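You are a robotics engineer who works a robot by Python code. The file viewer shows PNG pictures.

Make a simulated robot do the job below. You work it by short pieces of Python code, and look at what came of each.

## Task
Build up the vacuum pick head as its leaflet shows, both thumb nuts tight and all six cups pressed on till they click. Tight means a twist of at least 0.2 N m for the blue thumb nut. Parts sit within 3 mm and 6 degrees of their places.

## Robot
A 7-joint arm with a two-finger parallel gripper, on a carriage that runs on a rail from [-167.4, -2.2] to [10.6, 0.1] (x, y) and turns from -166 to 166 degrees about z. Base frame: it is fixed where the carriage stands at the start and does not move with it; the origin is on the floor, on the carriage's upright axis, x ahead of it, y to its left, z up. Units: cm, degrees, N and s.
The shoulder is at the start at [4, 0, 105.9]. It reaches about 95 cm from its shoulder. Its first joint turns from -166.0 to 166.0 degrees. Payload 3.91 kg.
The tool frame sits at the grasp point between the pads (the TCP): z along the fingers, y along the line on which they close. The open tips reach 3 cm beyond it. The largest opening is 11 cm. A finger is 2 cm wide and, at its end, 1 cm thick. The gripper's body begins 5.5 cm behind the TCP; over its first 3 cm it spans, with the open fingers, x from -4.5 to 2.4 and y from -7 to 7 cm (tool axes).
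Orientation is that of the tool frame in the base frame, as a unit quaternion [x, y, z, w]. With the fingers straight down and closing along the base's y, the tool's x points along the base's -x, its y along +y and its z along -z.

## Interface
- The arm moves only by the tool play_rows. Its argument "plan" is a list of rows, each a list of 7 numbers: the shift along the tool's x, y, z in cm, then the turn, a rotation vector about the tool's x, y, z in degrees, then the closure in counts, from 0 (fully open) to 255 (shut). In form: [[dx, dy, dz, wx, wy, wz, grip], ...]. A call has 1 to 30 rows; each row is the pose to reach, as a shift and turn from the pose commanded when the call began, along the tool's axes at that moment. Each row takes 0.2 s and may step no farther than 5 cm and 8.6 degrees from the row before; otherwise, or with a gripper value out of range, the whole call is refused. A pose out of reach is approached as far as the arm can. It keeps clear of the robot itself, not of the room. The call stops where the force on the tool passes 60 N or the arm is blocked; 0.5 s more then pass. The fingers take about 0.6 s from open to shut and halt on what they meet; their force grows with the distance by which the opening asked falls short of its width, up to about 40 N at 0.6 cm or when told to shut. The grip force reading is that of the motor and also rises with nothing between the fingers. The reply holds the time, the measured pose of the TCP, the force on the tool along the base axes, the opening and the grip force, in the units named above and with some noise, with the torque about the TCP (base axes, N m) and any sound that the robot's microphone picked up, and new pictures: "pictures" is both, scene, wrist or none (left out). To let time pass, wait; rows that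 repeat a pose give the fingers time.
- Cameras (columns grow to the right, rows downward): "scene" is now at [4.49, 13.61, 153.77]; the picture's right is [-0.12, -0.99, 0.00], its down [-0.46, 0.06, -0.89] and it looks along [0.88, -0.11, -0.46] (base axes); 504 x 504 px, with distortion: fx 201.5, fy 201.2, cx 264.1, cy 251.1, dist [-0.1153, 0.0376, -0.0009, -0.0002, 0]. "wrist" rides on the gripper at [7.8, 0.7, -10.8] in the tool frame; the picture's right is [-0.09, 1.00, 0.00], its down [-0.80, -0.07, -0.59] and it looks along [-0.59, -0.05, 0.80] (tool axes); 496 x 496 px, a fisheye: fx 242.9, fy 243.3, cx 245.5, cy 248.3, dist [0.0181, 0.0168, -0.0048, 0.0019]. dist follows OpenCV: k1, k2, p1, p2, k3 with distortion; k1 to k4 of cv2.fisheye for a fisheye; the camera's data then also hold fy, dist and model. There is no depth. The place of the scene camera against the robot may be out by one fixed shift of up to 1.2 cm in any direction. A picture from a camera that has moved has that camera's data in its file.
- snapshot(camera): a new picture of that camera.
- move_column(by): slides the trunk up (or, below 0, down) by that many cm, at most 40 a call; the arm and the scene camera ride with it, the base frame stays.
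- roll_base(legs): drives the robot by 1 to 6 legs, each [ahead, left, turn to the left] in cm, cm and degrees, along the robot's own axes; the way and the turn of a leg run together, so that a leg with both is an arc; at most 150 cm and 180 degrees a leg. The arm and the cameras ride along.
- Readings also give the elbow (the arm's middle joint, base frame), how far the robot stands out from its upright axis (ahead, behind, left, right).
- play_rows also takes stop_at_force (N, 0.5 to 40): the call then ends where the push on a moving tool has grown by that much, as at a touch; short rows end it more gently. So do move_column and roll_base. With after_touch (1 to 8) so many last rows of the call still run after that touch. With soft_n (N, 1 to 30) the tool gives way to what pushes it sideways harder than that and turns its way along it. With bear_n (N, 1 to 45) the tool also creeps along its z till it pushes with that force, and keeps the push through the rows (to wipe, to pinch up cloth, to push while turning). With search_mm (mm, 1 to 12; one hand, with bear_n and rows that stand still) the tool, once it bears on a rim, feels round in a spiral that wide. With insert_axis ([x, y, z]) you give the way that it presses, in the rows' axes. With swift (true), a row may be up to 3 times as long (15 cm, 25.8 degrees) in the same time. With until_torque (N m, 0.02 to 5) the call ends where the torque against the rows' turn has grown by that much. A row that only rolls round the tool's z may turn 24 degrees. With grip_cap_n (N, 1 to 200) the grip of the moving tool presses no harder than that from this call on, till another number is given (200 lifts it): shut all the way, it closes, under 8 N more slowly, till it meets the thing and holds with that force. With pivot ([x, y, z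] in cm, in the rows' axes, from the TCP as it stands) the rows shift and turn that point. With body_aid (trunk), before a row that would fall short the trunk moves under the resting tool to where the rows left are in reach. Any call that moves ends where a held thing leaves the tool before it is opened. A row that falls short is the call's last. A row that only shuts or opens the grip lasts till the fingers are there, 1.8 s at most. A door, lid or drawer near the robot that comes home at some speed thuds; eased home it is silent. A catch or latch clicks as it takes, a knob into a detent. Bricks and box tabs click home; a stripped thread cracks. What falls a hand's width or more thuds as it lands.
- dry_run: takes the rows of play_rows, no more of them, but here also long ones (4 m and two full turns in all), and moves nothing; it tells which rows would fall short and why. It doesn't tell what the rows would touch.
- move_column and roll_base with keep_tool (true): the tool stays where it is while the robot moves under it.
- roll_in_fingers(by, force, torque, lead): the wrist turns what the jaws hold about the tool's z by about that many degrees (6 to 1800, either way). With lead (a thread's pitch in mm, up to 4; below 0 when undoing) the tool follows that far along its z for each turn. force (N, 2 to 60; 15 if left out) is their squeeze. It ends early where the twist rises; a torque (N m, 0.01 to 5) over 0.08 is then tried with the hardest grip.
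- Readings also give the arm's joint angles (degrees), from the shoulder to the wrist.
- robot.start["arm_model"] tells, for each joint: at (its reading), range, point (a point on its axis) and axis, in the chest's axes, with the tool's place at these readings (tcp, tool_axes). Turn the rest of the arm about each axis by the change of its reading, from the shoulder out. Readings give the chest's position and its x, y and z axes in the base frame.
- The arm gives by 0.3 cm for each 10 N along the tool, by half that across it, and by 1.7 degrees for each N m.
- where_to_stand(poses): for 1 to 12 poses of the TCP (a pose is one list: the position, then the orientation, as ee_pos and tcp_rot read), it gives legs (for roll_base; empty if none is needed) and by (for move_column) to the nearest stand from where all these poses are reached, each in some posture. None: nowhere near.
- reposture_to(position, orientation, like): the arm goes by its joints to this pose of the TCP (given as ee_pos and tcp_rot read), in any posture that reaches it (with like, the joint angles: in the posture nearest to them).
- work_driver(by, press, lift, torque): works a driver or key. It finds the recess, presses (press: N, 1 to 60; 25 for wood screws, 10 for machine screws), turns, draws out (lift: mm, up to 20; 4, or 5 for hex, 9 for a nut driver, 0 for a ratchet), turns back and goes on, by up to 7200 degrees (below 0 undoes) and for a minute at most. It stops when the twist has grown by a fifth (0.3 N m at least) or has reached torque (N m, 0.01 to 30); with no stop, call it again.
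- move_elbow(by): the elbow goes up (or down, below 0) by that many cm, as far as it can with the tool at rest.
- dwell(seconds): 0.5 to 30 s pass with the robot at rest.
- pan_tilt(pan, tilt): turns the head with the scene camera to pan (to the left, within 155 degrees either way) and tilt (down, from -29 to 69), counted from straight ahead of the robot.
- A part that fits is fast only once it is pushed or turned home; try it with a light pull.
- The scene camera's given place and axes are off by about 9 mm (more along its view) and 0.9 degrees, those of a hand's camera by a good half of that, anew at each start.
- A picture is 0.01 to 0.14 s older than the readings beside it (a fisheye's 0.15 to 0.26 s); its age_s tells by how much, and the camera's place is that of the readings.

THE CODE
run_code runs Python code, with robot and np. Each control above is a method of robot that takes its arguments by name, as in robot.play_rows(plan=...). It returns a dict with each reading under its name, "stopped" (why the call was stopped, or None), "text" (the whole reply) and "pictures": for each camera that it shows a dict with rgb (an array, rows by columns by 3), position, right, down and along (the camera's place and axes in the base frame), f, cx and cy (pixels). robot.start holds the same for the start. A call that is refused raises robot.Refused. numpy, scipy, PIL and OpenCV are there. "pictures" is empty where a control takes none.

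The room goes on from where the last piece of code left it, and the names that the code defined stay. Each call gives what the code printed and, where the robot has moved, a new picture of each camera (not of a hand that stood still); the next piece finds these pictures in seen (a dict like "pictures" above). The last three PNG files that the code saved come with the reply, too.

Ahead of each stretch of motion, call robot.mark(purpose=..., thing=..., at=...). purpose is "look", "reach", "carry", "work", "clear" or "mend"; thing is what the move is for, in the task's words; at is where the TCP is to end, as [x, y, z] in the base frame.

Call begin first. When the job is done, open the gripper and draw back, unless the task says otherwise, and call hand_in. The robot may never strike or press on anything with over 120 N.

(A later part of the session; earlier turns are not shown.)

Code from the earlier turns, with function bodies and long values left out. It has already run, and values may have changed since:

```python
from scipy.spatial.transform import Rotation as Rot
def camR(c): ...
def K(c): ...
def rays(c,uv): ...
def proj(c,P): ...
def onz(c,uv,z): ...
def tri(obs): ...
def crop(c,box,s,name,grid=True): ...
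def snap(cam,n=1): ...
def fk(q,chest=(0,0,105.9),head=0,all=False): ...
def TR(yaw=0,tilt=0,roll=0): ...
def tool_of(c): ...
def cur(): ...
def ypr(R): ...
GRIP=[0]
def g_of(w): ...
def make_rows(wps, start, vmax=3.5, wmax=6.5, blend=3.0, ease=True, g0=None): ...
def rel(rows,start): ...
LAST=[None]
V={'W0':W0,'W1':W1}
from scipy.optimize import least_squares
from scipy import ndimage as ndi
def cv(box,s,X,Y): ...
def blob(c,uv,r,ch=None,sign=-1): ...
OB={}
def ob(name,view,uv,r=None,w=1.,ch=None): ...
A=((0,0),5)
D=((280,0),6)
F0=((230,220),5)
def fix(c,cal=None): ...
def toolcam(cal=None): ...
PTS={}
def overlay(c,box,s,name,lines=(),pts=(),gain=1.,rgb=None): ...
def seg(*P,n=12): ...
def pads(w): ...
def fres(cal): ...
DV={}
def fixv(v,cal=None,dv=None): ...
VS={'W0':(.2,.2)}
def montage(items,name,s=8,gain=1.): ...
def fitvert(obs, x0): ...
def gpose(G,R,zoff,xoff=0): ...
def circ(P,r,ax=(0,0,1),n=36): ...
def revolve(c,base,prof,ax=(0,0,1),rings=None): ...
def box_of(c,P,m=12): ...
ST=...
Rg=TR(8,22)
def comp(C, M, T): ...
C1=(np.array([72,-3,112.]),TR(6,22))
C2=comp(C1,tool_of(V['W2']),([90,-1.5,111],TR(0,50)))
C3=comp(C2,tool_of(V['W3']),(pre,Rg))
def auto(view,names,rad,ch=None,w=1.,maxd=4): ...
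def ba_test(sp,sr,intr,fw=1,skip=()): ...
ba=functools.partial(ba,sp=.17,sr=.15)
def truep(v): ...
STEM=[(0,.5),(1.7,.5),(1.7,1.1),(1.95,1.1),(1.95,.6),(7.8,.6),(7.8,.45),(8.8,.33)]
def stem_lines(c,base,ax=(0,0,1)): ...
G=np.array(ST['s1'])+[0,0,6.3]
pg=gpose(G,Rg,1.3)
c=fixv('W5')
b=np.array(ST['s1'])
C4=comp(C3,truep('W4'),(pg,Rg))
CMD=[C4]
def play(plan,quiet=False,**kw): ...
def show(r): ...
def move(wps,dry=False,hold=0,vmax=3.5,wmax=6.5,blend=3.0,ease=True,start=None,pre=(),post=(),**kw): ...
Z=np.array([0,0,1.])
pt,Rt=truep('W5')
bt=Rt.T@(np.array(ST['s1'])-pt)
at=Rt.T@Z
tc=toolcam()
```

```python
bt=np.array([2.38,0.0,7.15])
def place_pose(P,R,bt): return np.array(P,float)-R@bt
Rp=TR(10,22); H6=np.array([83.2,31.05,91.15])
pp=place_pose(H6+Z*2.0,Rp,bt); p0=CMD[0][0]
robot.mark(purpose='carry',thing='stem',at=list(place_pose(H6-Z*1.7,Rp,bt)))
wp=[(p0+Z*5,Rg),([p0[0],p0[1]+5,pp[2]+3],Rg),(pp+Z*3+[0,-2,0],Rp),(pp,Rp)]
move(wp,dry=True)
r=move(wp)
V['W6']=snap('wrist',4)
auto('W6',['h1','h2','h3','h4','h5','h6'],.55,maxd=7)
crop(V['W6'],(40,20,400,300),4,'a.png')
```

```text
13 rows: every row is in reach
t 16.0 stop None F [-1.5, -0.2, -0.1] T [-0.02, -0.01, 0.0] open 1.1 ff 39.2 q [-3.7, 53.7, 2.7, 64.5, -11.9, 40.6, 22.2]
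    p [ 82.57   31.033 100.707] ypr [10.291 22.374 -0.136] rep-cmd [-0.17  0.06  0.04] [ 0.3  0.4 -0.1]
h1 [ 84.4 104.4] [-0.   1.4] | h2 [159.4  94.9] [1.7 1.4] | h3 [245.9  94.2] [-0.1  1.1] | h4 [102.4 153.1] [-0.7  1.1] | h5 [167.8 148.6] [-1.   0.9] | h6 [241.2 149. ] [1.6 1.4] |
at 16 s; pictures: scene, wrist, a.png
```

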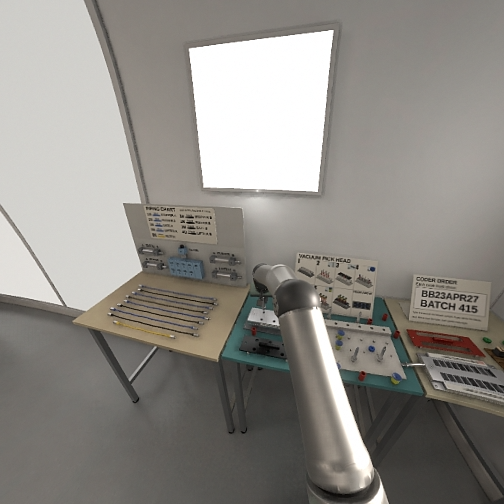

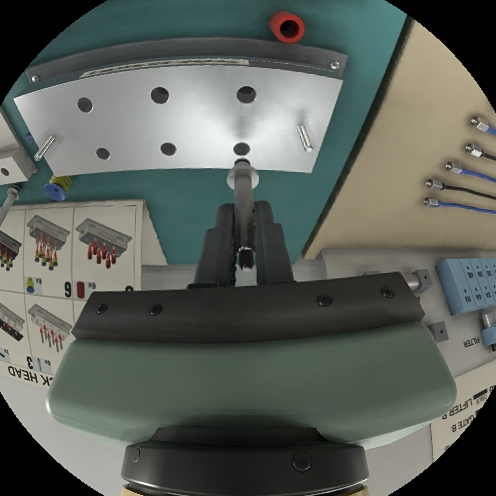

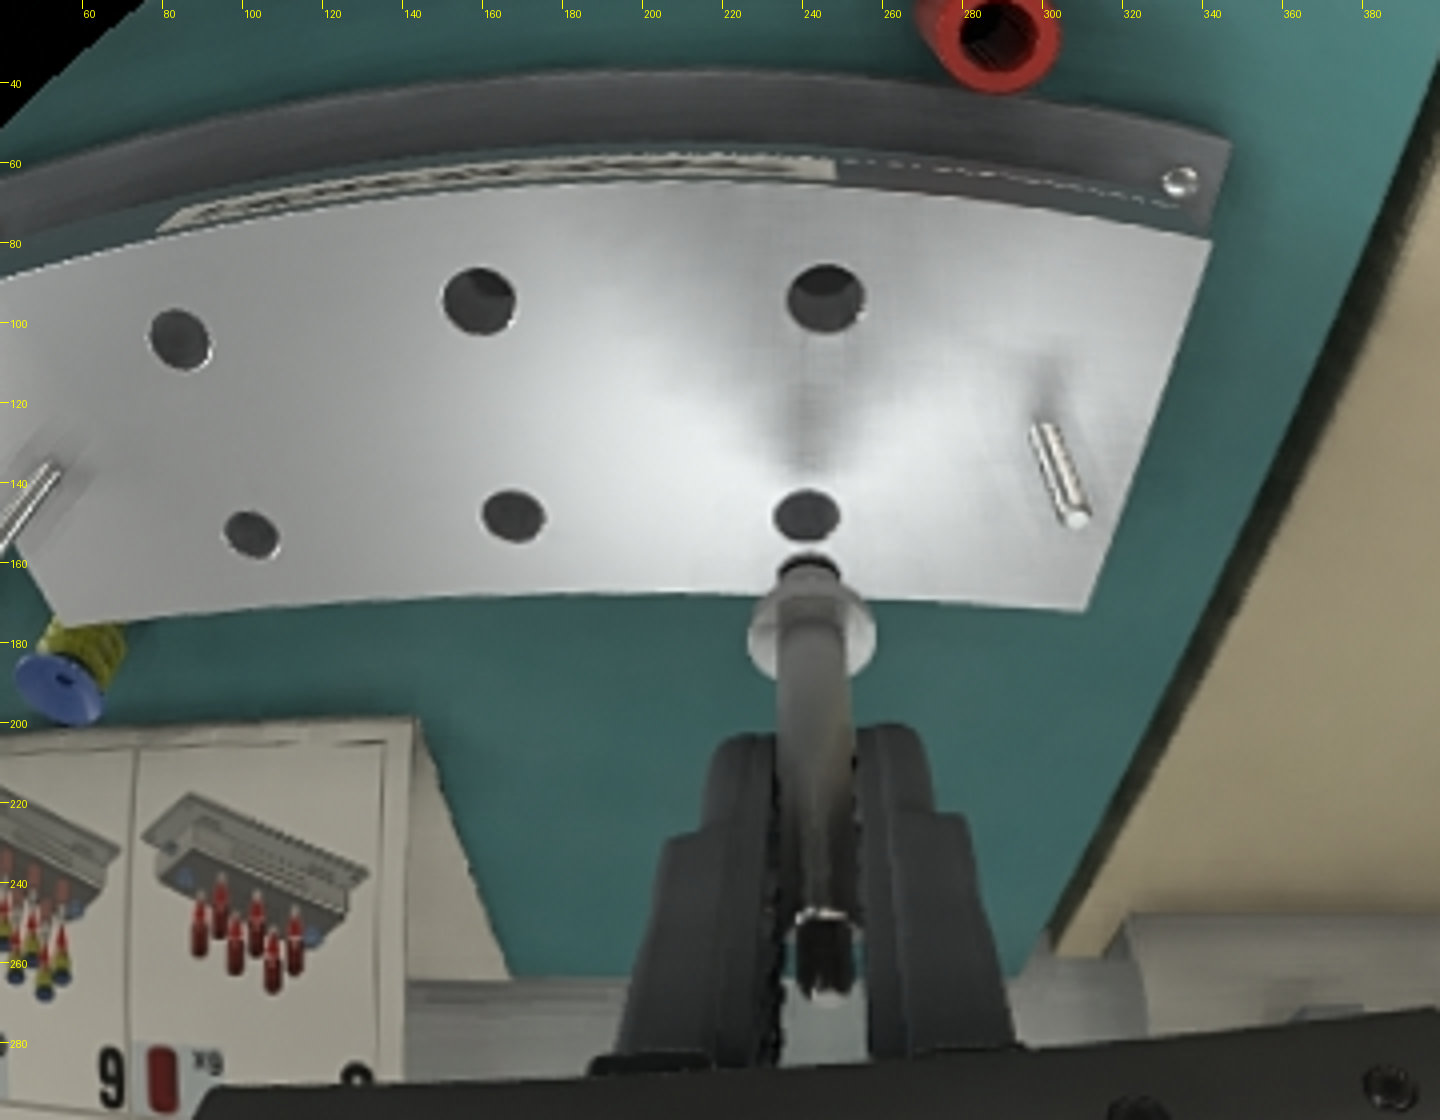

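```python
B6=((40,20),4)
ob('mA','W6',(13.3,96.3),None,.3);ob('mB','W6',cv(*B6,60,627),None,.5)
ob('stL','W6',cv(*B6,1076,516));ob('stL','W2',cv(*D,1064,1082),None,.5)
ob('r1','W6',cv(*B6,997,34),12,ch=0);ob('r1','W2',cv(*D,1061,785),None,.5);ob('r1','W0',cv(*F0,1133,262),None,.5)
ob('c1','W6',cv(*B6,65,681),None,.7);ob('c1','W5',(314.5,251),None,.3)
crop(V['W6'],(10,70,110,220),8,'b.png');crop(V['W5'],(290,210,470,280),8,'c.png')
ba(verbose=['h1','h2','h3','h4','h5','h6','stL','stR','r1','c1','mA','mB'])
print(truep('W6')[0]-CMD[0][0],ypr(truep('W6')[1])-ypr(CMD[0][1]))
pt,Rt=truep('W6'); c=fixv('W6'); b=pt+Rt@bt; print(b,Rt@at)
overlay(c,(215,130,275,280),8,'a.png',stem_lines(c,b,Rt@at)+[circ(PTS['h6'],.58),(circ([b[0],b[1],PTS['h6'][2]],.5),(0,255,0))])
```

```text
CAL [-0.212  0.058  0.142  0.01  -0.202  0.261] sd [0.037 0.037 0.047 0.095 0.169 0.098] rms 0.1261875459025588
fres [-0.2 -0.7  0.1  0.3  0.4 -0.1 -0.  -0.1  0.3 -0.2 -0.3  0.2 -0.1  0. ]
c1 [89.755  9.051 88.896] sd [0.15 0.1  0.15] {'W2': [0.3, -0.0], 'W3': [-0.1, 0.2], 'W6': [-0.1, -0.1], 'W5': [-0.3, -0.1]}
h1 [78.64  19.033 91.185] sd [0.12 0.11 0.12] {'W2': [-0.0, 0.0], 'W0': [-0.0, 0.0], 'W4': [0.0, 0.1], 'W5': [-0.1, 0.0], 'W6': [-0.0, -0.1]}
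h2 [78.552 25.047 91.186] sd [0.12 0.12 0.13] {'W2': [0.1, 0.1], 'W0': [0.0, -0.1], 'W4': [-0.0, -0.0], 'W6': [-0.0, 0.0]}
h3 [78.457 31.053 91.175] sd [0.14 0.14 0.16] {'W2': [0.1, -0.1], 'W0': [-0.1, -0.0], 'W6': [-0.0, 0.0]}
h5 [83.369 25.111 91.168] sd [0.14 0.12 0.13] {'W2': [-0.0, -0.1], 'W0': [-0.1, 0.1], 'W5': [0.1, -0.0], 'W6': [0.0, 0.1]}
h6 [83.291 31.129 91.181] sd [0.16 0.15 0.16] {'W2': [-0.0, 0.0], 'W0': [0.1, -0.1], 'W6': [-0.0, -0.0]}
h4 [83.46  19.096 91.167] sd [0.13 0.11 0.12] {'W2': [-0.1, -0.0], 'W4': [0.0, -0.0], 'W5': [0.0, 0.0], 'W6': [0.0, 0.0]}
mA [76.686 12.505 91.143] sd [0.12 0.1  0.14] {'W4': [-0.1, -0.1], 'W2': [0.4, -0.1], 'W1b': [-0.1, 0.2], 'W6': [0.0, 1.3]}
mB [85.572 12.583 91.221] sd [0.14 0.1  0.14] {'W4': [0.1, 0.2], 'W2': [-0.2, -0.0], 'W1b': [-0.1, -0.1], 'W6': [0.0, -0.3]}
stR [81.197 14.723 93.854] sd [0.33 0.33 0.34] {'W4': [-0.1, 0.1], 'W2': [0.1, -0.1]}
stL [80.838 35.554 93.861] sd [0.19 0.19 0.23] {'W6': [0.0, -0.0], 'W2': [-0.1, 0.3]}
r1 [73.799 33.581 89.028] sd [0.13 0.16 0.2 ] {'W6': [0.0, -0.0], 'W2': [-0.3, 0.0], 'W0': [0.1, 0.2]}
[-0.214  0.048 -0.009] [ 0.282  0.34  -0.118]
[83.032 31.094 93.144] [-0.008  0.001  1.   ]
at 16 s; pictures: b.png, c.png, a.png
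```

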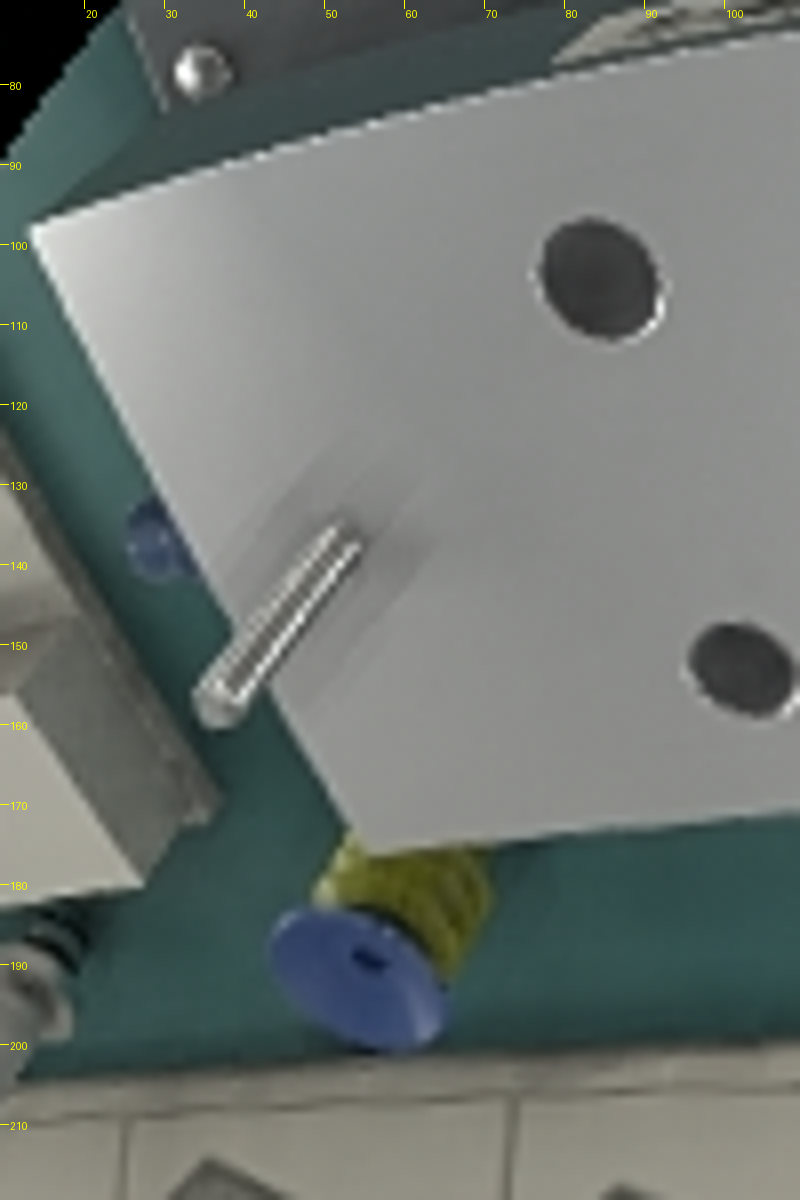

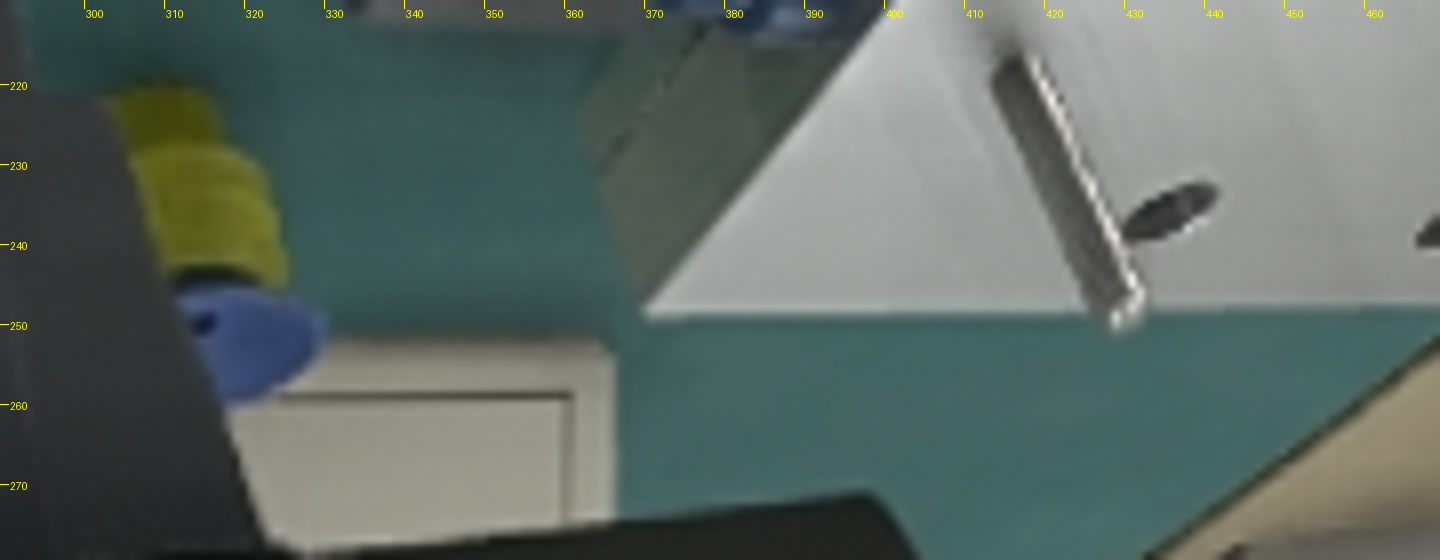

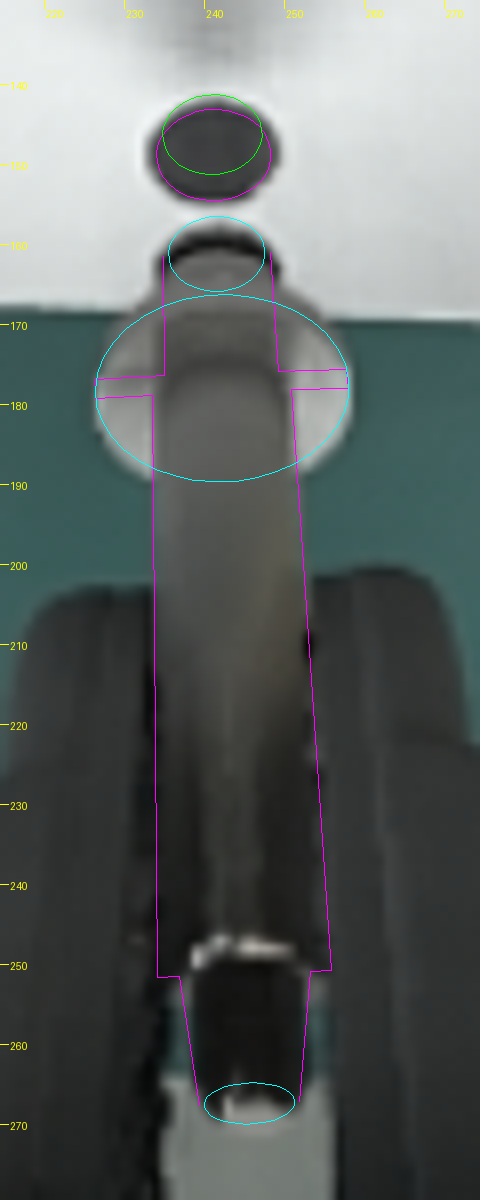

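```python
def align(R,a,target=Z):
    # smallest turn of R that sets the tool-frame axis a along target
    v=R@a; v/=np.linalg.norm(v); w=np.cross(v,target); s=np.linalg.norm(w)
    return R if s<1e-9 else Rot.from_rotvec(w/s*np.arctan2(s,v@target)).as_matrix()@R
bt=np.array([2.36,0.02,7.15])
pt,Rt=truep('W6'); Ri=align(Rt,at); H=PTS['h6']
r=move([(place_pose(H+Z*.9,Ri,bt),Ri),(place_pose(H-Z*2.0,Ri,bt),Ri)],start=(pt,Rt),vmax=.5,blend=.3,stop_at_force=8)
V['W7']=snap('wrist',3); p,R=tool_of(V['W7']); print('base at',p+R@bt)
crop(V['W7'],(190,120,300,280),7,'a.png')
```

```text
t 18.3 stop None F [0.0, -0.7, 6.9] T [0.0, 0.05, -0.01] open 1.1 ff 40.1 q [-3.8, 57.3, 2.4, 63.5, -11.9, 38.5, 22.4]
    p [82.913 31.052 97.161] ypr [10.176 21.848  0.042] rep-cmd [-0.1   0.08  0.46] [ 0.2  0.3 -0.1]
base at [83.372 31.16  89.647]
at 18 s; pictures: scene, wrist, a.png
```

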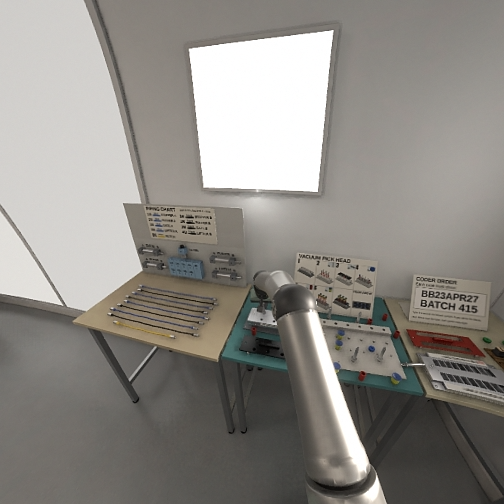

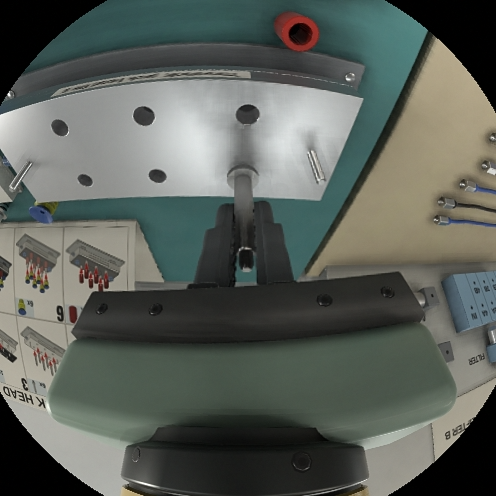

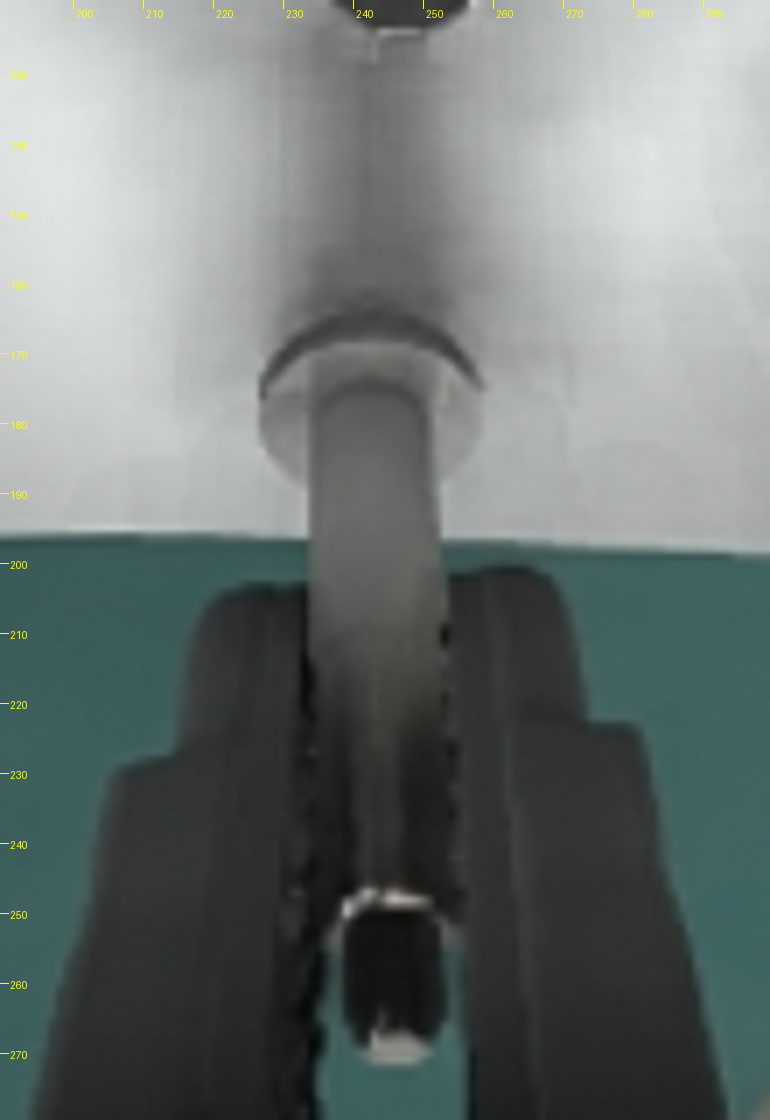

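```python
robot.mark(purpose='work',thing='stem',at=list(CMD[0][0]))
CMD[0]=(CMD[0][0]-Z*.3,CMD[0][1])
p,R=CMD[0]; r=move([(p-Z*.35,R)],vmax=.2,ease=False,hold=1)
V['W7b']=snap('wrist',3); p,R=tool_of(V['W7b']); print('base at',p+R@bt)
auto('W7',['h1','h2','h3','h4','h5'],.62,maxd=7);auto('W7b',['h1','h2','h3','h4','h5'],.62,maxd=7)
montage([(V['W7'],(215,140,275,280)),(V['W7b'],(215,140,275,280))],'a.png',7)
```

```text
t 19.0 stop None F [-0.7, -0.8, 14.1] T [-0.05, 0.1, -0.01] open 1.1 ff 39.8 q [-3.8, 57.3, 2.3, 63.5, -11.9, 38.4, 22.4]
    p [82.904 31.055 97.169] ypr [10.179 21.936  0.044] rep-cmd [-0.11  0.08  1.12] [ 0.2  0.4 -0.1]
base at [83.374 31.165 89.655]
h1 [ 59.3 127.2] [-1.1  1.9] | h2 [143.4 115.5] [-1.   1.9] | h3 [247.1 114.3] [-0.7  2.3] | h4 [ 84.7 179.7] [-0.8  1.5] | h5 [157.  175.5] [-0.8  1.7] | 
h1 [ 59.3 127.3] [-1.1  1.9] | h2 [143.4 115.6] [-1.  2.] | h3 [247.1 114.4] [-0.6  2.4] | h4 [ 84.8 179.8] [-0.8  1.6] | h5 [157.  175.5] [-0.7  1.8] |
at 19 s; pictures: scene, wrist, a.png
```

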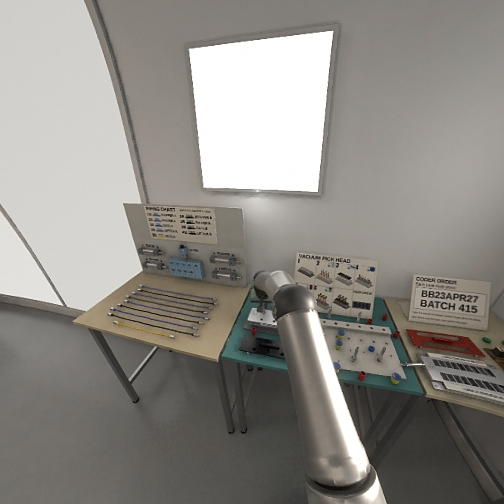

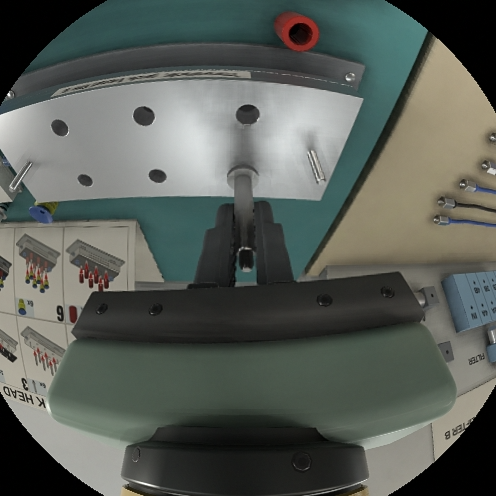

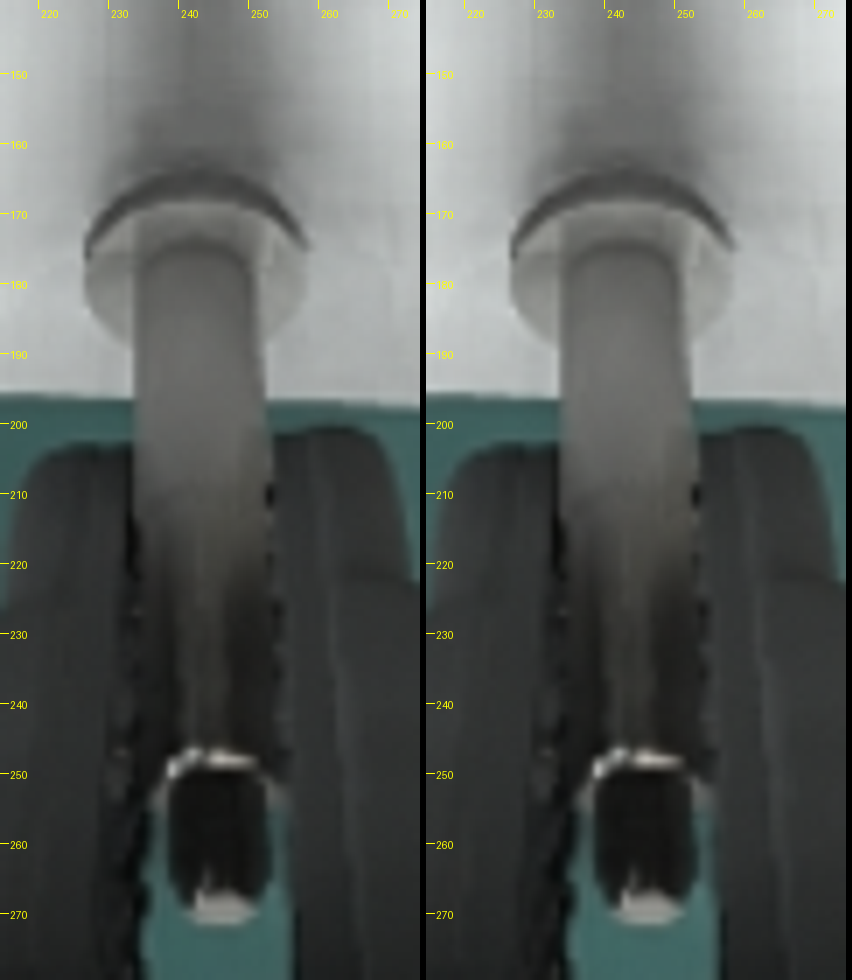

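```python
CMD[0]=(CMD[0][0]+Z*.3,CMD[0][1]); del V['W7b']
for n in OB: OB[n].pop('W7b',None)
ob('stR','W6',cv((10,70),8,219,702));ob('stR','W5',cv((290,210),8,1122,310),None,.5);ob('mA','W6',cv((10,70),8,28,228),None,.7)
ZT=85.9
ST['s6']=[91.35,-1.0,ZT];ST['s5']=[90.05,-14.85,ZT]
def release_then(wps,w=3.2,relief=0.,**kw):
    st=CMD[0]; p=st[0]+Z*relief; g=g_of(w)
    rows=([(p,st[1],GRIP[0])] if relief else [])+[(p,st[1],g)]
    rows+=make_rows(wps,(p,st[1]),g0=g,**kw)
    while rows:
        ch,rows=rows[:30],rows[30:]; r=play(rel(ch,st)); st=ch[-1][:2]
        if r['stopped']: break
    return r
Rg=TR(4,22); pg=gpose(np.array(ST['s6'])+Z*6.3,Rg,1.3); pre=pg-Rg[:,2]*6.5
robot.mark(purpose='reach',thing='stem',at=list(pg))
p,R=CMD[0]
r=release_then([(p+Z*8+[-1,0,0],R),([pre[0]-1.5,pre[1]+6,104.5],Rg,g_of(4)),(pre,Rg)],relief=.65)
V['W8']=snap('wrist',4)
auto('W8',['k0','k1','k2','k3','k4','h1','h4','h5'],.58,maxd=6)
c=fixv('W8'); b=np.array(ST['s6'])
overlay(c,box_of(c,[b,b+[0,0,9]],25),8,'a.png',stem_lines(c,b))
```

```text
t 22.9 stop None F [0.5, -1.1, -0.3] T [-0.01, -0.03, -0.02] open 3.96 ff 0.0 q [27.6, 54.2, 9.1, 66.1, -6.8, 38.5, -3.4]
    p [88.35  -1.109 99.43 ] ypr [ 4.23  21.902  0.266] rep-cmd [-0.08  0.09 -0.  ] [ 0.2 -0.1  0.3]
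k0 [  8.4 160.2] [1.  2.1] | k1 [ 41.  148.6] [0.9 2.2] | k2 [ 83.2 136.1] [0.7 2.4] | k3 [137.3 123.8] [0.8 2.5] | k4 [202.5 114.5] [0.6 2.4] | h1 [499.4  77.6] [0. 0.] | h4 [473.9 126.5] [0.5 1.6] | h5 [507.7 146.6] [ 0. 10.] |
at 23 s; pictures: scene, wrist, a.png
```

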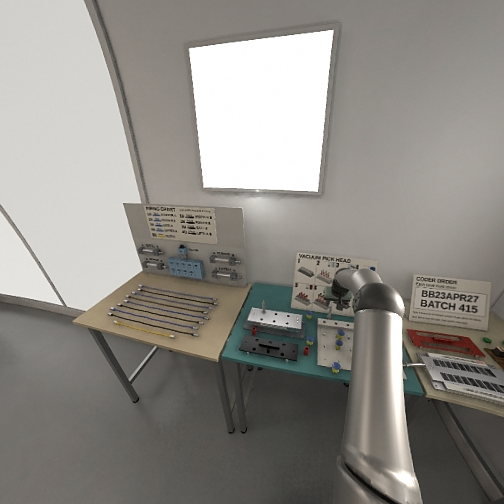

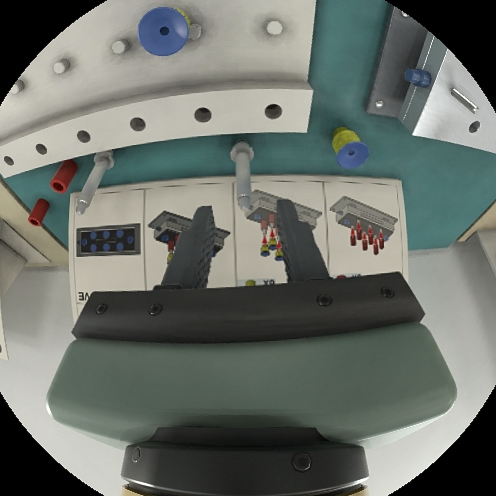

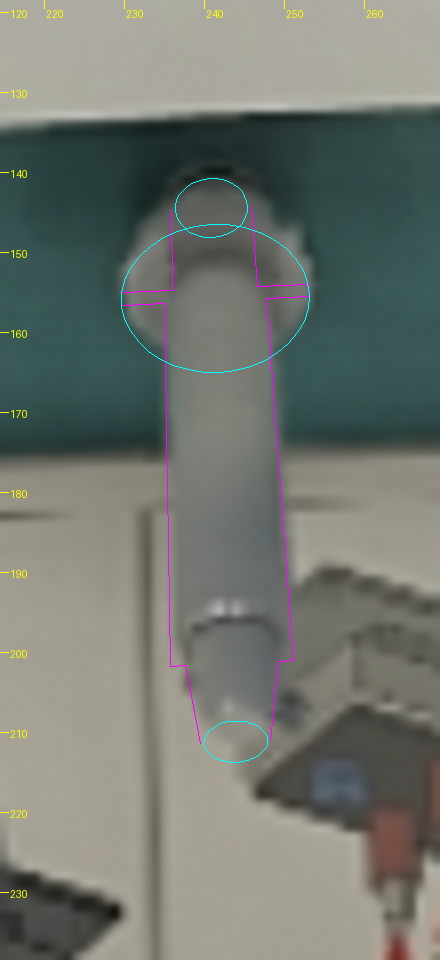

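```python
del OB['h1']['W8']
def auto(view,names,rad,ch=None,w=1.,maxd=5,quiet=False):
    c=fixv(view)
    for n in names:
        P=PTS[n]; uv=proj(c,P)[0]; rp=rad*243/np.linalg.norm(P-c['position'])
        if min(uv)<rp+2 or max(uv)>494-rp or np.hypot(uv[0]-245.5,uv[1]-248.3)>282-rp*1.5: continue
        q=blob(c,tuple(uv),rp*1.35+1,ch); d=np.array(q)-uv
        if not quiet: print(n,np.round(d,1),end=' | ')
        if np.hypot(*d)<maxd: OB.setdefault(n,{})[view]=(np.array(q),w)
    print()
ob('s6','W8',(243.6,209.8),None,.5); ob('k5','W8',(273,111),10); ob('k5','W2',cv(*A,1327,831),None,.3)
ob('c3','W8',(163.5,31),8,ch=2); ob('c1','W8',(351.5,153),4.5,ch=2)
ba(verbose=['s6','stR','stL','c1','k5'])
x=fitvert([('W8',(243.6,209.8),'tip'),('W8',(241.4,154.3),'col'),('W3',(239.2,48),'tip'),('W3',(235.7,6.8),'col'),('W2',(250.2,213),'tip'),('W2',(248.3,184),'col')],[91,-1])
def pick_stem(view,base,Rg,hg=6.3):
    pg=gpose(np.array(base)+Z*hg,Rg,1.3)
    r=move([(pg,Rg,g_of(2.8))],start=truep(view),vmax=2.5,hold=1,post=[g_of(1.7),255])
    return Rg.T@(np.array(base)-pg),Rg.T@Z
def carry_stem(hole,bt,Rp,zc=96.8,above=2.0):
    p0,R_=CMD[0]; pp=place_pose(PTS[hole]+Z*above,Rp,bt); zt=place_pose([0,0,zc],Rp,bt)[2]
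    robot.mark(purpose='carry',thing='stem',at=list(place_pose(PTS[hole]-Z*1.5,Rp,bt)))
    d=pp-p0; d[2]=0; d/=np.linalg.norm(d)
    return [(p0+Z*5,R_),(np.r_[(p0+d*5)[:2],zt],R_),(np.r_[(pp-d*2)[:2],zt],Rp),(pp,Rp)]
print(x)
```

```text
CAL [-0.2    0.064  0.155  0.022 -0.265  0.28 ] sd [0.036 0.034 0.046 0.089 0.16  0.092] rms 0.12707245806683856
fres [-0.3 -0.7  0.1  0.3  0.4 -0.2 -0.  -0.1  0.3 -0.3 -0.4  0.2 -0.1  0. ]
c1 [89.752  9.025 88.959] sd [0.12 0.08 0.12] {'W2': [0.2, -0.2], 'W3': [0.2, -0.1], 'W6': [-0.1, -0.1], 'W5': [-0.5, -0.2], 'W8': [-0.0, 0.1]}
s6 [90.962 -0.999 94.67 ] sd [0.28 0.08 0.28] {'W2': [-0.0, 1.3], 'W3': [-0.1, 0.0], 'W8': [0.6, -0.5]}
stR [81.14  14.648 93.944] sd [0.1  0.08 0.09] {'W4': [-0.0, -0.2], 'W2': [0.0, -0.5], 'W6': [0.0, 0.1], 'W5': [0.0, 0.1]}
stL [80.898 35.541 93.896] sd [0.17 0.16 0.21] {'W6': [0.0, -0.0], 'W2': [-0.1, 0.3]}
k5 [86.366  1.586 88.142] sd [0.36 0.13 0.68] {'W8': [-0.0, -0.0], 'W2': [0.1, 0.0]}
[91.127 -1.006 87.607 94.506] ['col', 'tip'] [ 0.5 -0.7  0.2 -0.3 -0.2  0.3 -0.4  0.1 -0.2  1.1 -0.1  0.4]
[91.127 -1.006 87.607 94.506]
at 23 s; pictures: none, as the robot has not moved
```

```python
ZT=85.7
bt,at=pick_stem('W8',[91.13,-1.0,ZT],Rg); print(bt)
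assert 1.0<LAST[0]['opening']<1.25
r=move(carry_stem('h5',bt,TR(8,22)))
V['W9']=snap('wrist',4)
auto('W9',['h1','h2','h3','h4','h5'],.62)
def pnp(view,sp=.17,sr=.15):
    ns=[n for n in OB if view in OB[n] and n in PTS]; P=np.array([PTS[n] for n in ns]); uv=np.array([OB[n][view][0] for n in ns]); w=np.array([OB[n][view][1] for n in ns])
    s=least_squares(lambda d:np.r_[((proj(fixv(view,None,d),P)-uv)*w[:,None]).ravel(),d[:3]/sp*.2,d[3:]/sr*.2],np.zeros(6),loss='soft_l1',f_scale=.4)
    DV[view]=s.x; print('pnp',s.x,'res',np.round(s.fun[:-6],1),'true-cmd',truep(view)[0]-CMD[0][0])
pnp('W9')
tc=toolcam(); pt,Rt=truep('W9'); c=fixv('W9'); b=pt+Rt@bt; print(b,PTS['h5'])
overlay(c,(215,130,275,280),8,'a.png',stem_lines(c,b,Rt@at)+[circ(PTS['h5'],.62),(circ([b[0],b[1],PTS['h5'][2]],.5),(0,255,0))])
```

```text
t 24.8 stop None F [-1.1, -0.2, 1.0] T [-0.01, 0.01, 0.01] open 1.09 ff 39.7 q [26.2, 63.3, 7.9, 58.2, -7.2, 36.8, -3.0]
    {'mean force': [0.25, -0.1, -0.02]}
    p [90.748 -1.122 93.262] ypr [ 3.793 22.085 -0.257] rep-cmd [-0.11  0.02 -0.03] [-0.1 -0.  -0. ]
[2.36  0.    7.141]
t 27.8 stop None F [0.0, 0.3, 0.1] T [0.06, -0.03, 0.01] open 1.08 ff 39.6 q [1.9, 50.4, 3.9, 70.8, -12.3, 37.8, 20.4]
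    p [ 82.841  24.937 100.842] ypr [ 7.974 21.899  0.011] rep-cmd [-0.08 -0.08  0.11] [-0.  -0.1  0. ]
h1 [ 3.6 -3.6] | h2 [ 2.6 -3.3] | h3 [ 1.5 -3.1] | h4 [ 3.  -3.7] | h5 [ 2.4 -3.6] | 
pnp [ 0.107 -0.164  0.342 -0.039 -0.054 -0.105] res [ 0.1  0.  -0.   0.  -0.   0.  -0.1 -0. ] true-cmd [ 0.038 -0.271  0.467]
[83.432 24.81  93.688] [83.4   25.087 91.222]
at 28 s; pictures: scene, wrist, a.png
```

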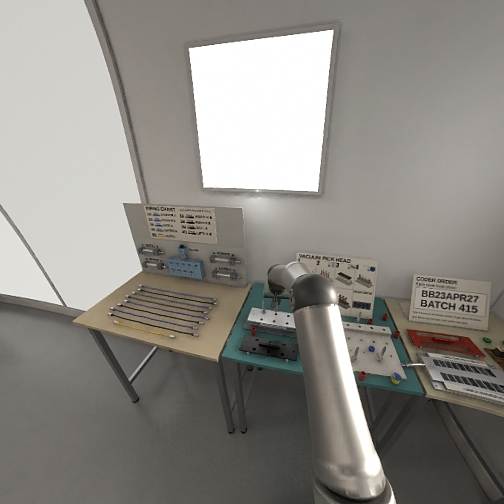

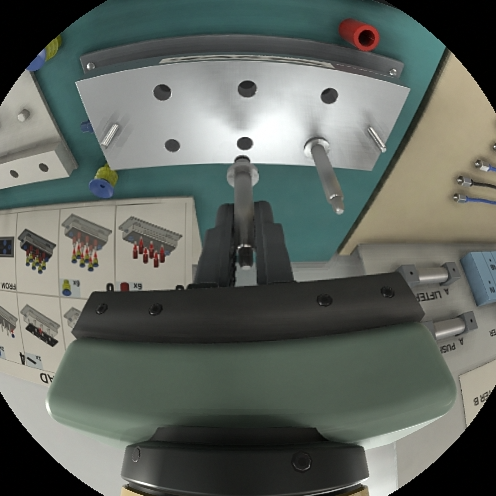

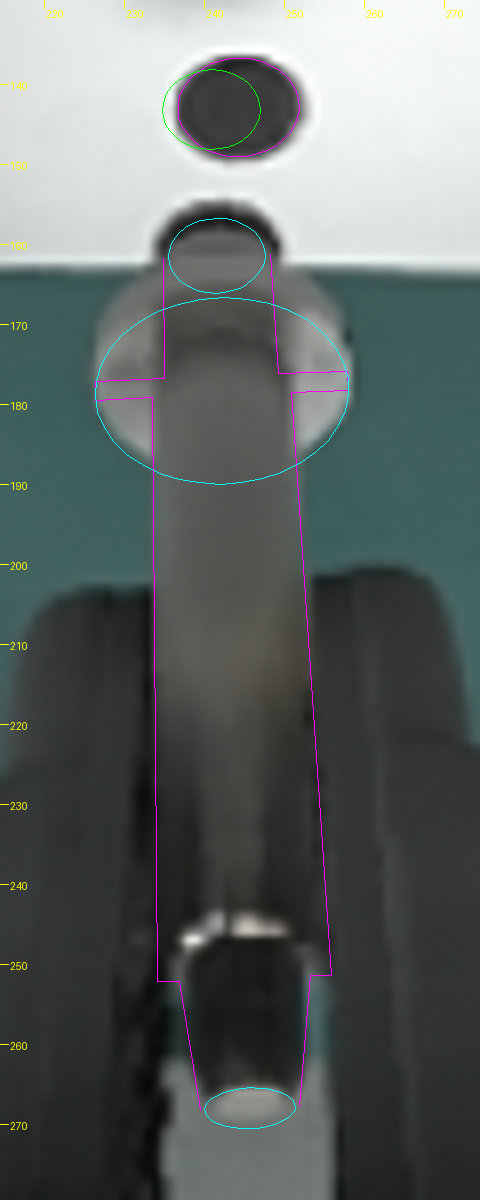

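```python
pnp('W7'); pt,Rt=truep('W7'); print('bt from seat',Rt.T@(PTS['h6']-Z*1.5-pt), Rt.T@Z)
def prof(c,u,v0,v1,hw=2):
    g=c['rgb'].astype(float).mean(2); vs=np.arange(v0,v1,.25)
    return vs,np.mean([ndi.map_coordinates(g,[vs,np.full_like(vs,u+d)],order=1) for d in np.arange(-hw,hw+.1,1)],0)
def edge(vs,p,sign):
    d=ndi.gaussian_filter1d(p,2,order=1)*sign; i=np.argmax(d); i0=max(i-3,0);w=np.clip(d[i0:i+4]-d[i]*.6,0,None); return (vs[i0:i+4]*w).sum()/w.sum()
def stem_feats(c,a=(151,168),b=(235,260)):
    e1=edge(*prof(c,241.5,*a,1),-1); e2=edge(*prof(c,245,*b,2),-1); return e1,e2
print(stem_feats(V['W6'],(155.5,168)),stem_feats(V['W9']))
```

```text
pnp [-0.049  0.014 -0.066 -0.023 -0.023  0.06 ] res [ 0.  -0.   0.   0.  -0.  -0.1 -0.   0.  -0.   0. ] true-cmd [-0.052  6.055 -3.628]
bt from seat [ 2.309 -0.056  7.014] [-0.372  0.    -0.928]
(np.float64(158.04714360363727), np.float64(249.07508025408515)) (np.float64(154.80837554997873), np.float64(246.57197647207818))
at 28 s; pictures: none, as the robot has not moved
```

```python
AT_REF=np.array([-0.372,0,-0.928]); BT_REF=np.array([2.33,0.01,7.02]); FE_REF=np.array([158.05,249.07])
def feat_model(b,a):
    n=np.array([-a[2],0,a[0]]); return proj(toolcam(),[b+a*.4+n*.56,b+a*7.8+n*.47])[:,1]
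FB=FE_REF-feat_model(BT_REF,AT_REF); print('bias',FB)
def inhand(fe,b0,a):
    s=least_squares(lambda x:np.r_[feat_model(np.array([x[0],.01,x[1]]),a)+FB-fe,(x-b0[[0,2]])/.25*.2],b0[[0,2]]); return np.array([s.x[0],.01,s.x[1]])
bt=inhand(stem_feats(V['W9']),bt,at); print(bt)
def insert_stem(view,hole,bt,at):
    pt,Rt=truep(view); Ri=align(Rt,at); H=PTS[hole]
    r=move([(place_pose(H+Z*.8,Ri,bt),Ri),(place_pose(H-Z*2.0,Ri,bt),Ri)],start=(pt,Rt),vmax=.5,blend=.3,stop_at_force=8)
    v=view+'i'; V[v]=snap('wrist',3); DV[v]=DV[view].copy(); auto(v,[h for h in FREE if h!=hole],.62,maxd=7,quiet=True)
    if sum(v in OB[n] for n in OB)>=2: pnp(v)
    p,R=truep(v); print('base rel hole',p+R@bt-H)
    crop(V[v],(190,120,300,280),6,'a.png')
    return r
FREE=['h1','h2','h3','h4','h5']
r=insert_stem('W9','h5',bt,at)
```

```text
bias [-1.723  0.15 ]
[2.609 0.01  6.891]
t 29.8 stop stopped in row 7: the force on the tool changed by as much as was asked; the commanded pose now lies on the row's line, as far along as the tool got F [-0.6, -0.9, 0.6] T [0.02, 0.01, 0.04] open 1.08 ff 39.7 q [1.2, 52.5, 3.4, 70.2, -12.4, 36.1, 21.0]
    {'stopped in row 7': "the force on the tool changed by as much as was asked; the commanded pose now lies on the row's line, as far along as the tool got"}
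    p [83.092 25.415 98.752] ypr [ 8.017 22.158  0.037] rep-cmd [-0.11  0.08  2.63] [ 0.   0.1 -0. ]

pnp [ 0.02   0.034 -0.011 -0.045 -0.016 -0.039] res [-0.1 -0.   0.2  0.  -0.1 -0.  -0.   0. ] true-cmd [ 0.022  0.02  -0.009]
base rel hole [-0.105  0.382  0.156]
at 30 s; pictures: scene, wrist, a.png
```

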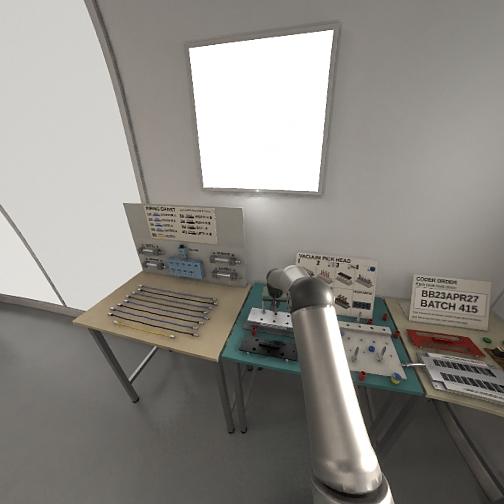

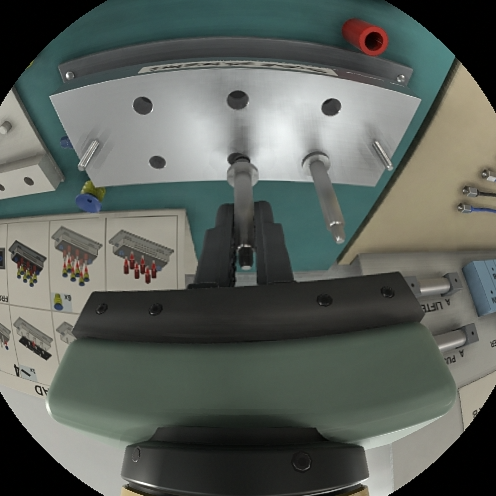

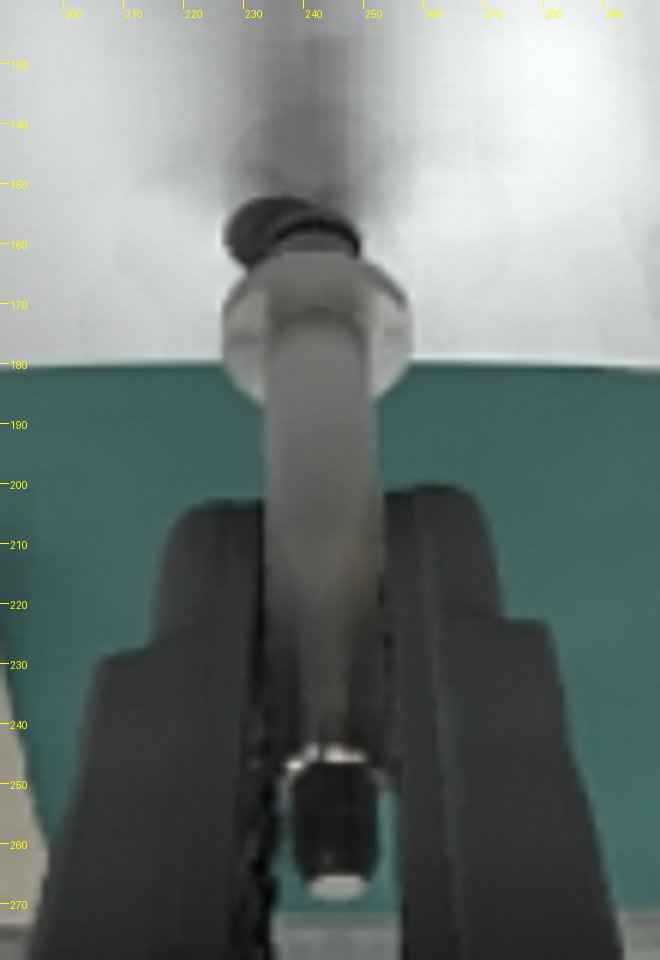

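```python
for v in('W7','W9i','W0'): VS[v]=(.03,.05)
VS['W0']=(.1,.1)
auto('W5g',['k1','k2','k3','k4','h1','h4','h5'],.58); VS['W5g']=(.03,.05)
ba(verbose=['h1','h2','h3','h4','h5','h6','stL','stR','k2','trayA'])
for v in DV: print(v,DV[v])
pt,Rt=tool_of(V['W9i']); print('base rel hole',pt+Rt@bt-PTS['h5'])
```

```text
k1 [0.2 0.2] | k2 [0.2 0.2] | k3 [0.5 0.2] | k4 [1.  0.2] | h1 [1.6 0.2] | h4 [0.  0.9] | h5 [1.2 0.1] | 
CAL [-0.188  0.078  0.167  0.047 -0.323  0.331] sd [0.029 0.025 0.041 0.068 0.12  0.061] rms 0.14277355183420504
fres [-0.3 -0.7  0.1  0.3  0.4 -0.2  0.  -0.1  0.3 -0.3 -0.4  0.3 -0.1  0. ]
k2 [ 86.542 -15.203  88.262] sd [0.08 0.07 0.07] {'W2': [-0.0, -0.0], 'W1': [-0.0, 0.0], 'W1b': [0.0, 0.0], 'W4': [-0.0, -0.0], 'W5': [-0.0, 0.0], 'W8': [-0.0, -0.0], 'W5g': [0.1, 0.0]}
trayA [ 64.238 -29.638  86.156] sd [0.09 0.09 0.15] {'W2': [0.1, -0.2], 'W1': [-0.1, 0.3], 'W1b': [-0.2, -0.2], 'W0': [0.1, 0.2]}
h1 [78.64  19.031 91.304] sd [0.04 0.03 0.04] {'W2': [0.0, -0.0], 'W0': [0.0, 0.0], 'W4': [0.2, 0.0], 'W5': [0.0, 0.0], 'W6': [-0.0, -0.1], 'W7': [0.1, -0.0], 'W9i': [-0.0, -0.1], 'W5g': [-0.3, 0.2]}
h2 [78.57  25.022 91.289] sd [0.04 0.03 0.06] {'W2': [0.0, 0.0], 'W0': [-0.0, -0.1], 'W4': [-0.1, -0.1], 'W6': [-0.1, 0.0], 'W7': [-0.1, -0.0], 'W9': [0.0, 0.0], 'W9i': [0.1, 0.1]}
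h3 [78.495 31.022 91.293] sd [0.05 0.04 0.08] {'W2': [0.1, 0.0], 'W0': [-0.1, 0.1], 'W6': [0.0, 0.2], 'W7': [-0.0, -0.3], 'W9': [0.0, 0.1], 'W9i': [-0.0, 0.0]}
h5 [83.358 25.088 91.3  ] sd [0.05 0.03 0.05] {'W2': [0.0, -0.1], 'W0': [-0.1, 0.1], 'W5': [0.1, -0.0], 'W6': [0.0, -0.0], 'W7': [-0.0, -0.0], 'W9': [0.0, -0.0], 'W5g': [-0.2, 0.2]}
h6 [83.303 31.086 91.309] sd [0.08 0.05 0.09] {'W2': [-0.0, 0.1], 'W0': [0.1, -0.0], 'W6': [-0.0, -0.0]}
h4 [83.455 19.085 91.286] sd [0.04 0.03 0.04] {'W2': [-0.1, -0.1], 'W4': [-0.0, 0.0], 'W5': [-0.1, 0.0], 'W6': [0.1, 0.0], 'W7': [0.1, 0.1], 'W8': [-0.0, -0.0], 'W9': [-0.1, 0.0], 'W9i': [-0.0, 0.1], 'W5g': [0.9, -0.5]}
stR [81.106 14.674 93.999] sd [0.05 0.04 0.05] {'W4': [-0.0, -0.2], 'W2': [0.0, -0.5], 'W6': [0.0, 0.1], 'W5': [0.0, 0.1]}
stL [80.866 35.504 93.974] sd [0.14 0.1  0.19] {'W6': [0.0, -0.0], 'W2': [-0.1, 0.3]}
W0 [ 0.034  0.01   0.022  0.021 -0.049 -0.039]
W1 [ 0.004  0.104  0.059  0.01  -0.038  0.169]
W1b [ 0.03   0.072  0.088  0.034 -0.039  0.024]
W2 [-0.191  0.055  0.103 -0.038  0.046  0.065]
W3 [-0.042  0.041 -0.223  0.06   0.056  0.01 ]
W4 [ 0.086  0.077  0.099  0.176 -0.182 -0.029]
W5 [ 0.048 -0.072 -0.016  0.035  0.03   0.012]
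W6 [-0.017 -0.053  0.052  0.011  0.041 -0.045]
W7 [-0.031 -0.002 -0.019 -0.002  0.02   0.009]
W8 [-0.139  0.058 -0.035 -0.029  0.021 -0.096]
W9 [ 0.101 -0.175  0.372 -0.031 -0.042 -0.058]
W9i [ 0.014  0.01   0.015  0.005 -0.017 -0.   ]
W5g [ 0.011 -0.013 -0.011 -0.01   0.002 -0.016]
base rel hole [-0.087  0.366  0.086]
at 30 s; pictures: none, as the robot has not moved
```

```python
pt,Rt=truep('W7'); print(Rt.T@(PTS['h6']-Z*1.5-pt))
BT_REF=np.array([2.31,0.01,6.97]); FB=FE_REF-feat_model(BT_REF,AT_REF); print(FB)
bt=inhand(stem_feats(V['W9']),np.array([2.5,0,7.0]),at); print(bt)
pt,Rt=tool_of(V['W9i']); print('base rel hole',pt+Rt@bt-PTS['h5'])
def insert_stem(view,hole,bt,at,h0=.8):
    pt,Rt=tool_of(V[view]); Ri=align(Rt,at); H=PTS[hole]
    r=move([(place_pose(H+Z*h0,Ri,bt),Ri),(place_pose(H-Z*1.95,Ri,bt),Ri)],start=(pt,Rt),vmax=.45,blend=.1,stop_at_force=9)
    v=view+'i'; V[v]=snap('wrist',3); p,R=tool_of(V[v]); print('base rel hole',p+R@bt-H)
    crop(V[v],(190,120,300,280),5,'a.png')
    return r
robot.mark(purpose='mend',thing='stem',at=list(place_pose(PTS['h5']-Z*1.5,Rt,bt)))
r=insert_stem('W9i','h5',bt,at,.3)
```

```text
[ 2.333 -0.047  6.961]
[-2.139 -0.796]
[2.591 0.01  6.839]
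base rel hole [-0.09   0.366  0.142]
t 32.2 stop stopped in row 8: the force on the tool changed by as much as was asked; the commanded pose now lies on the row's line, as far along as the tool got F [-1.0, -0.1, 0.7] T [0.03, 0.0, 0.03] open 1.08 ff 39.7 q [1.5, 53.8, 3.2, 70.3, -12.4, 34.8, 20.8]
    {'stopped in row 8': "the force on the tool changed by as much as was asked; the commanded pose now lies on the row's line, as far along as the tool got"}
    p [83.126 25.116 97.145] ypr [ 7.955 22.018  0.015] rep-cmd [-0.08  0.06  0.48] [-0.1  0.   0. ]
base rel hole [-0.073  0.062 -1.466]
at 32 s; pictures: scene, wrist, a.png
```

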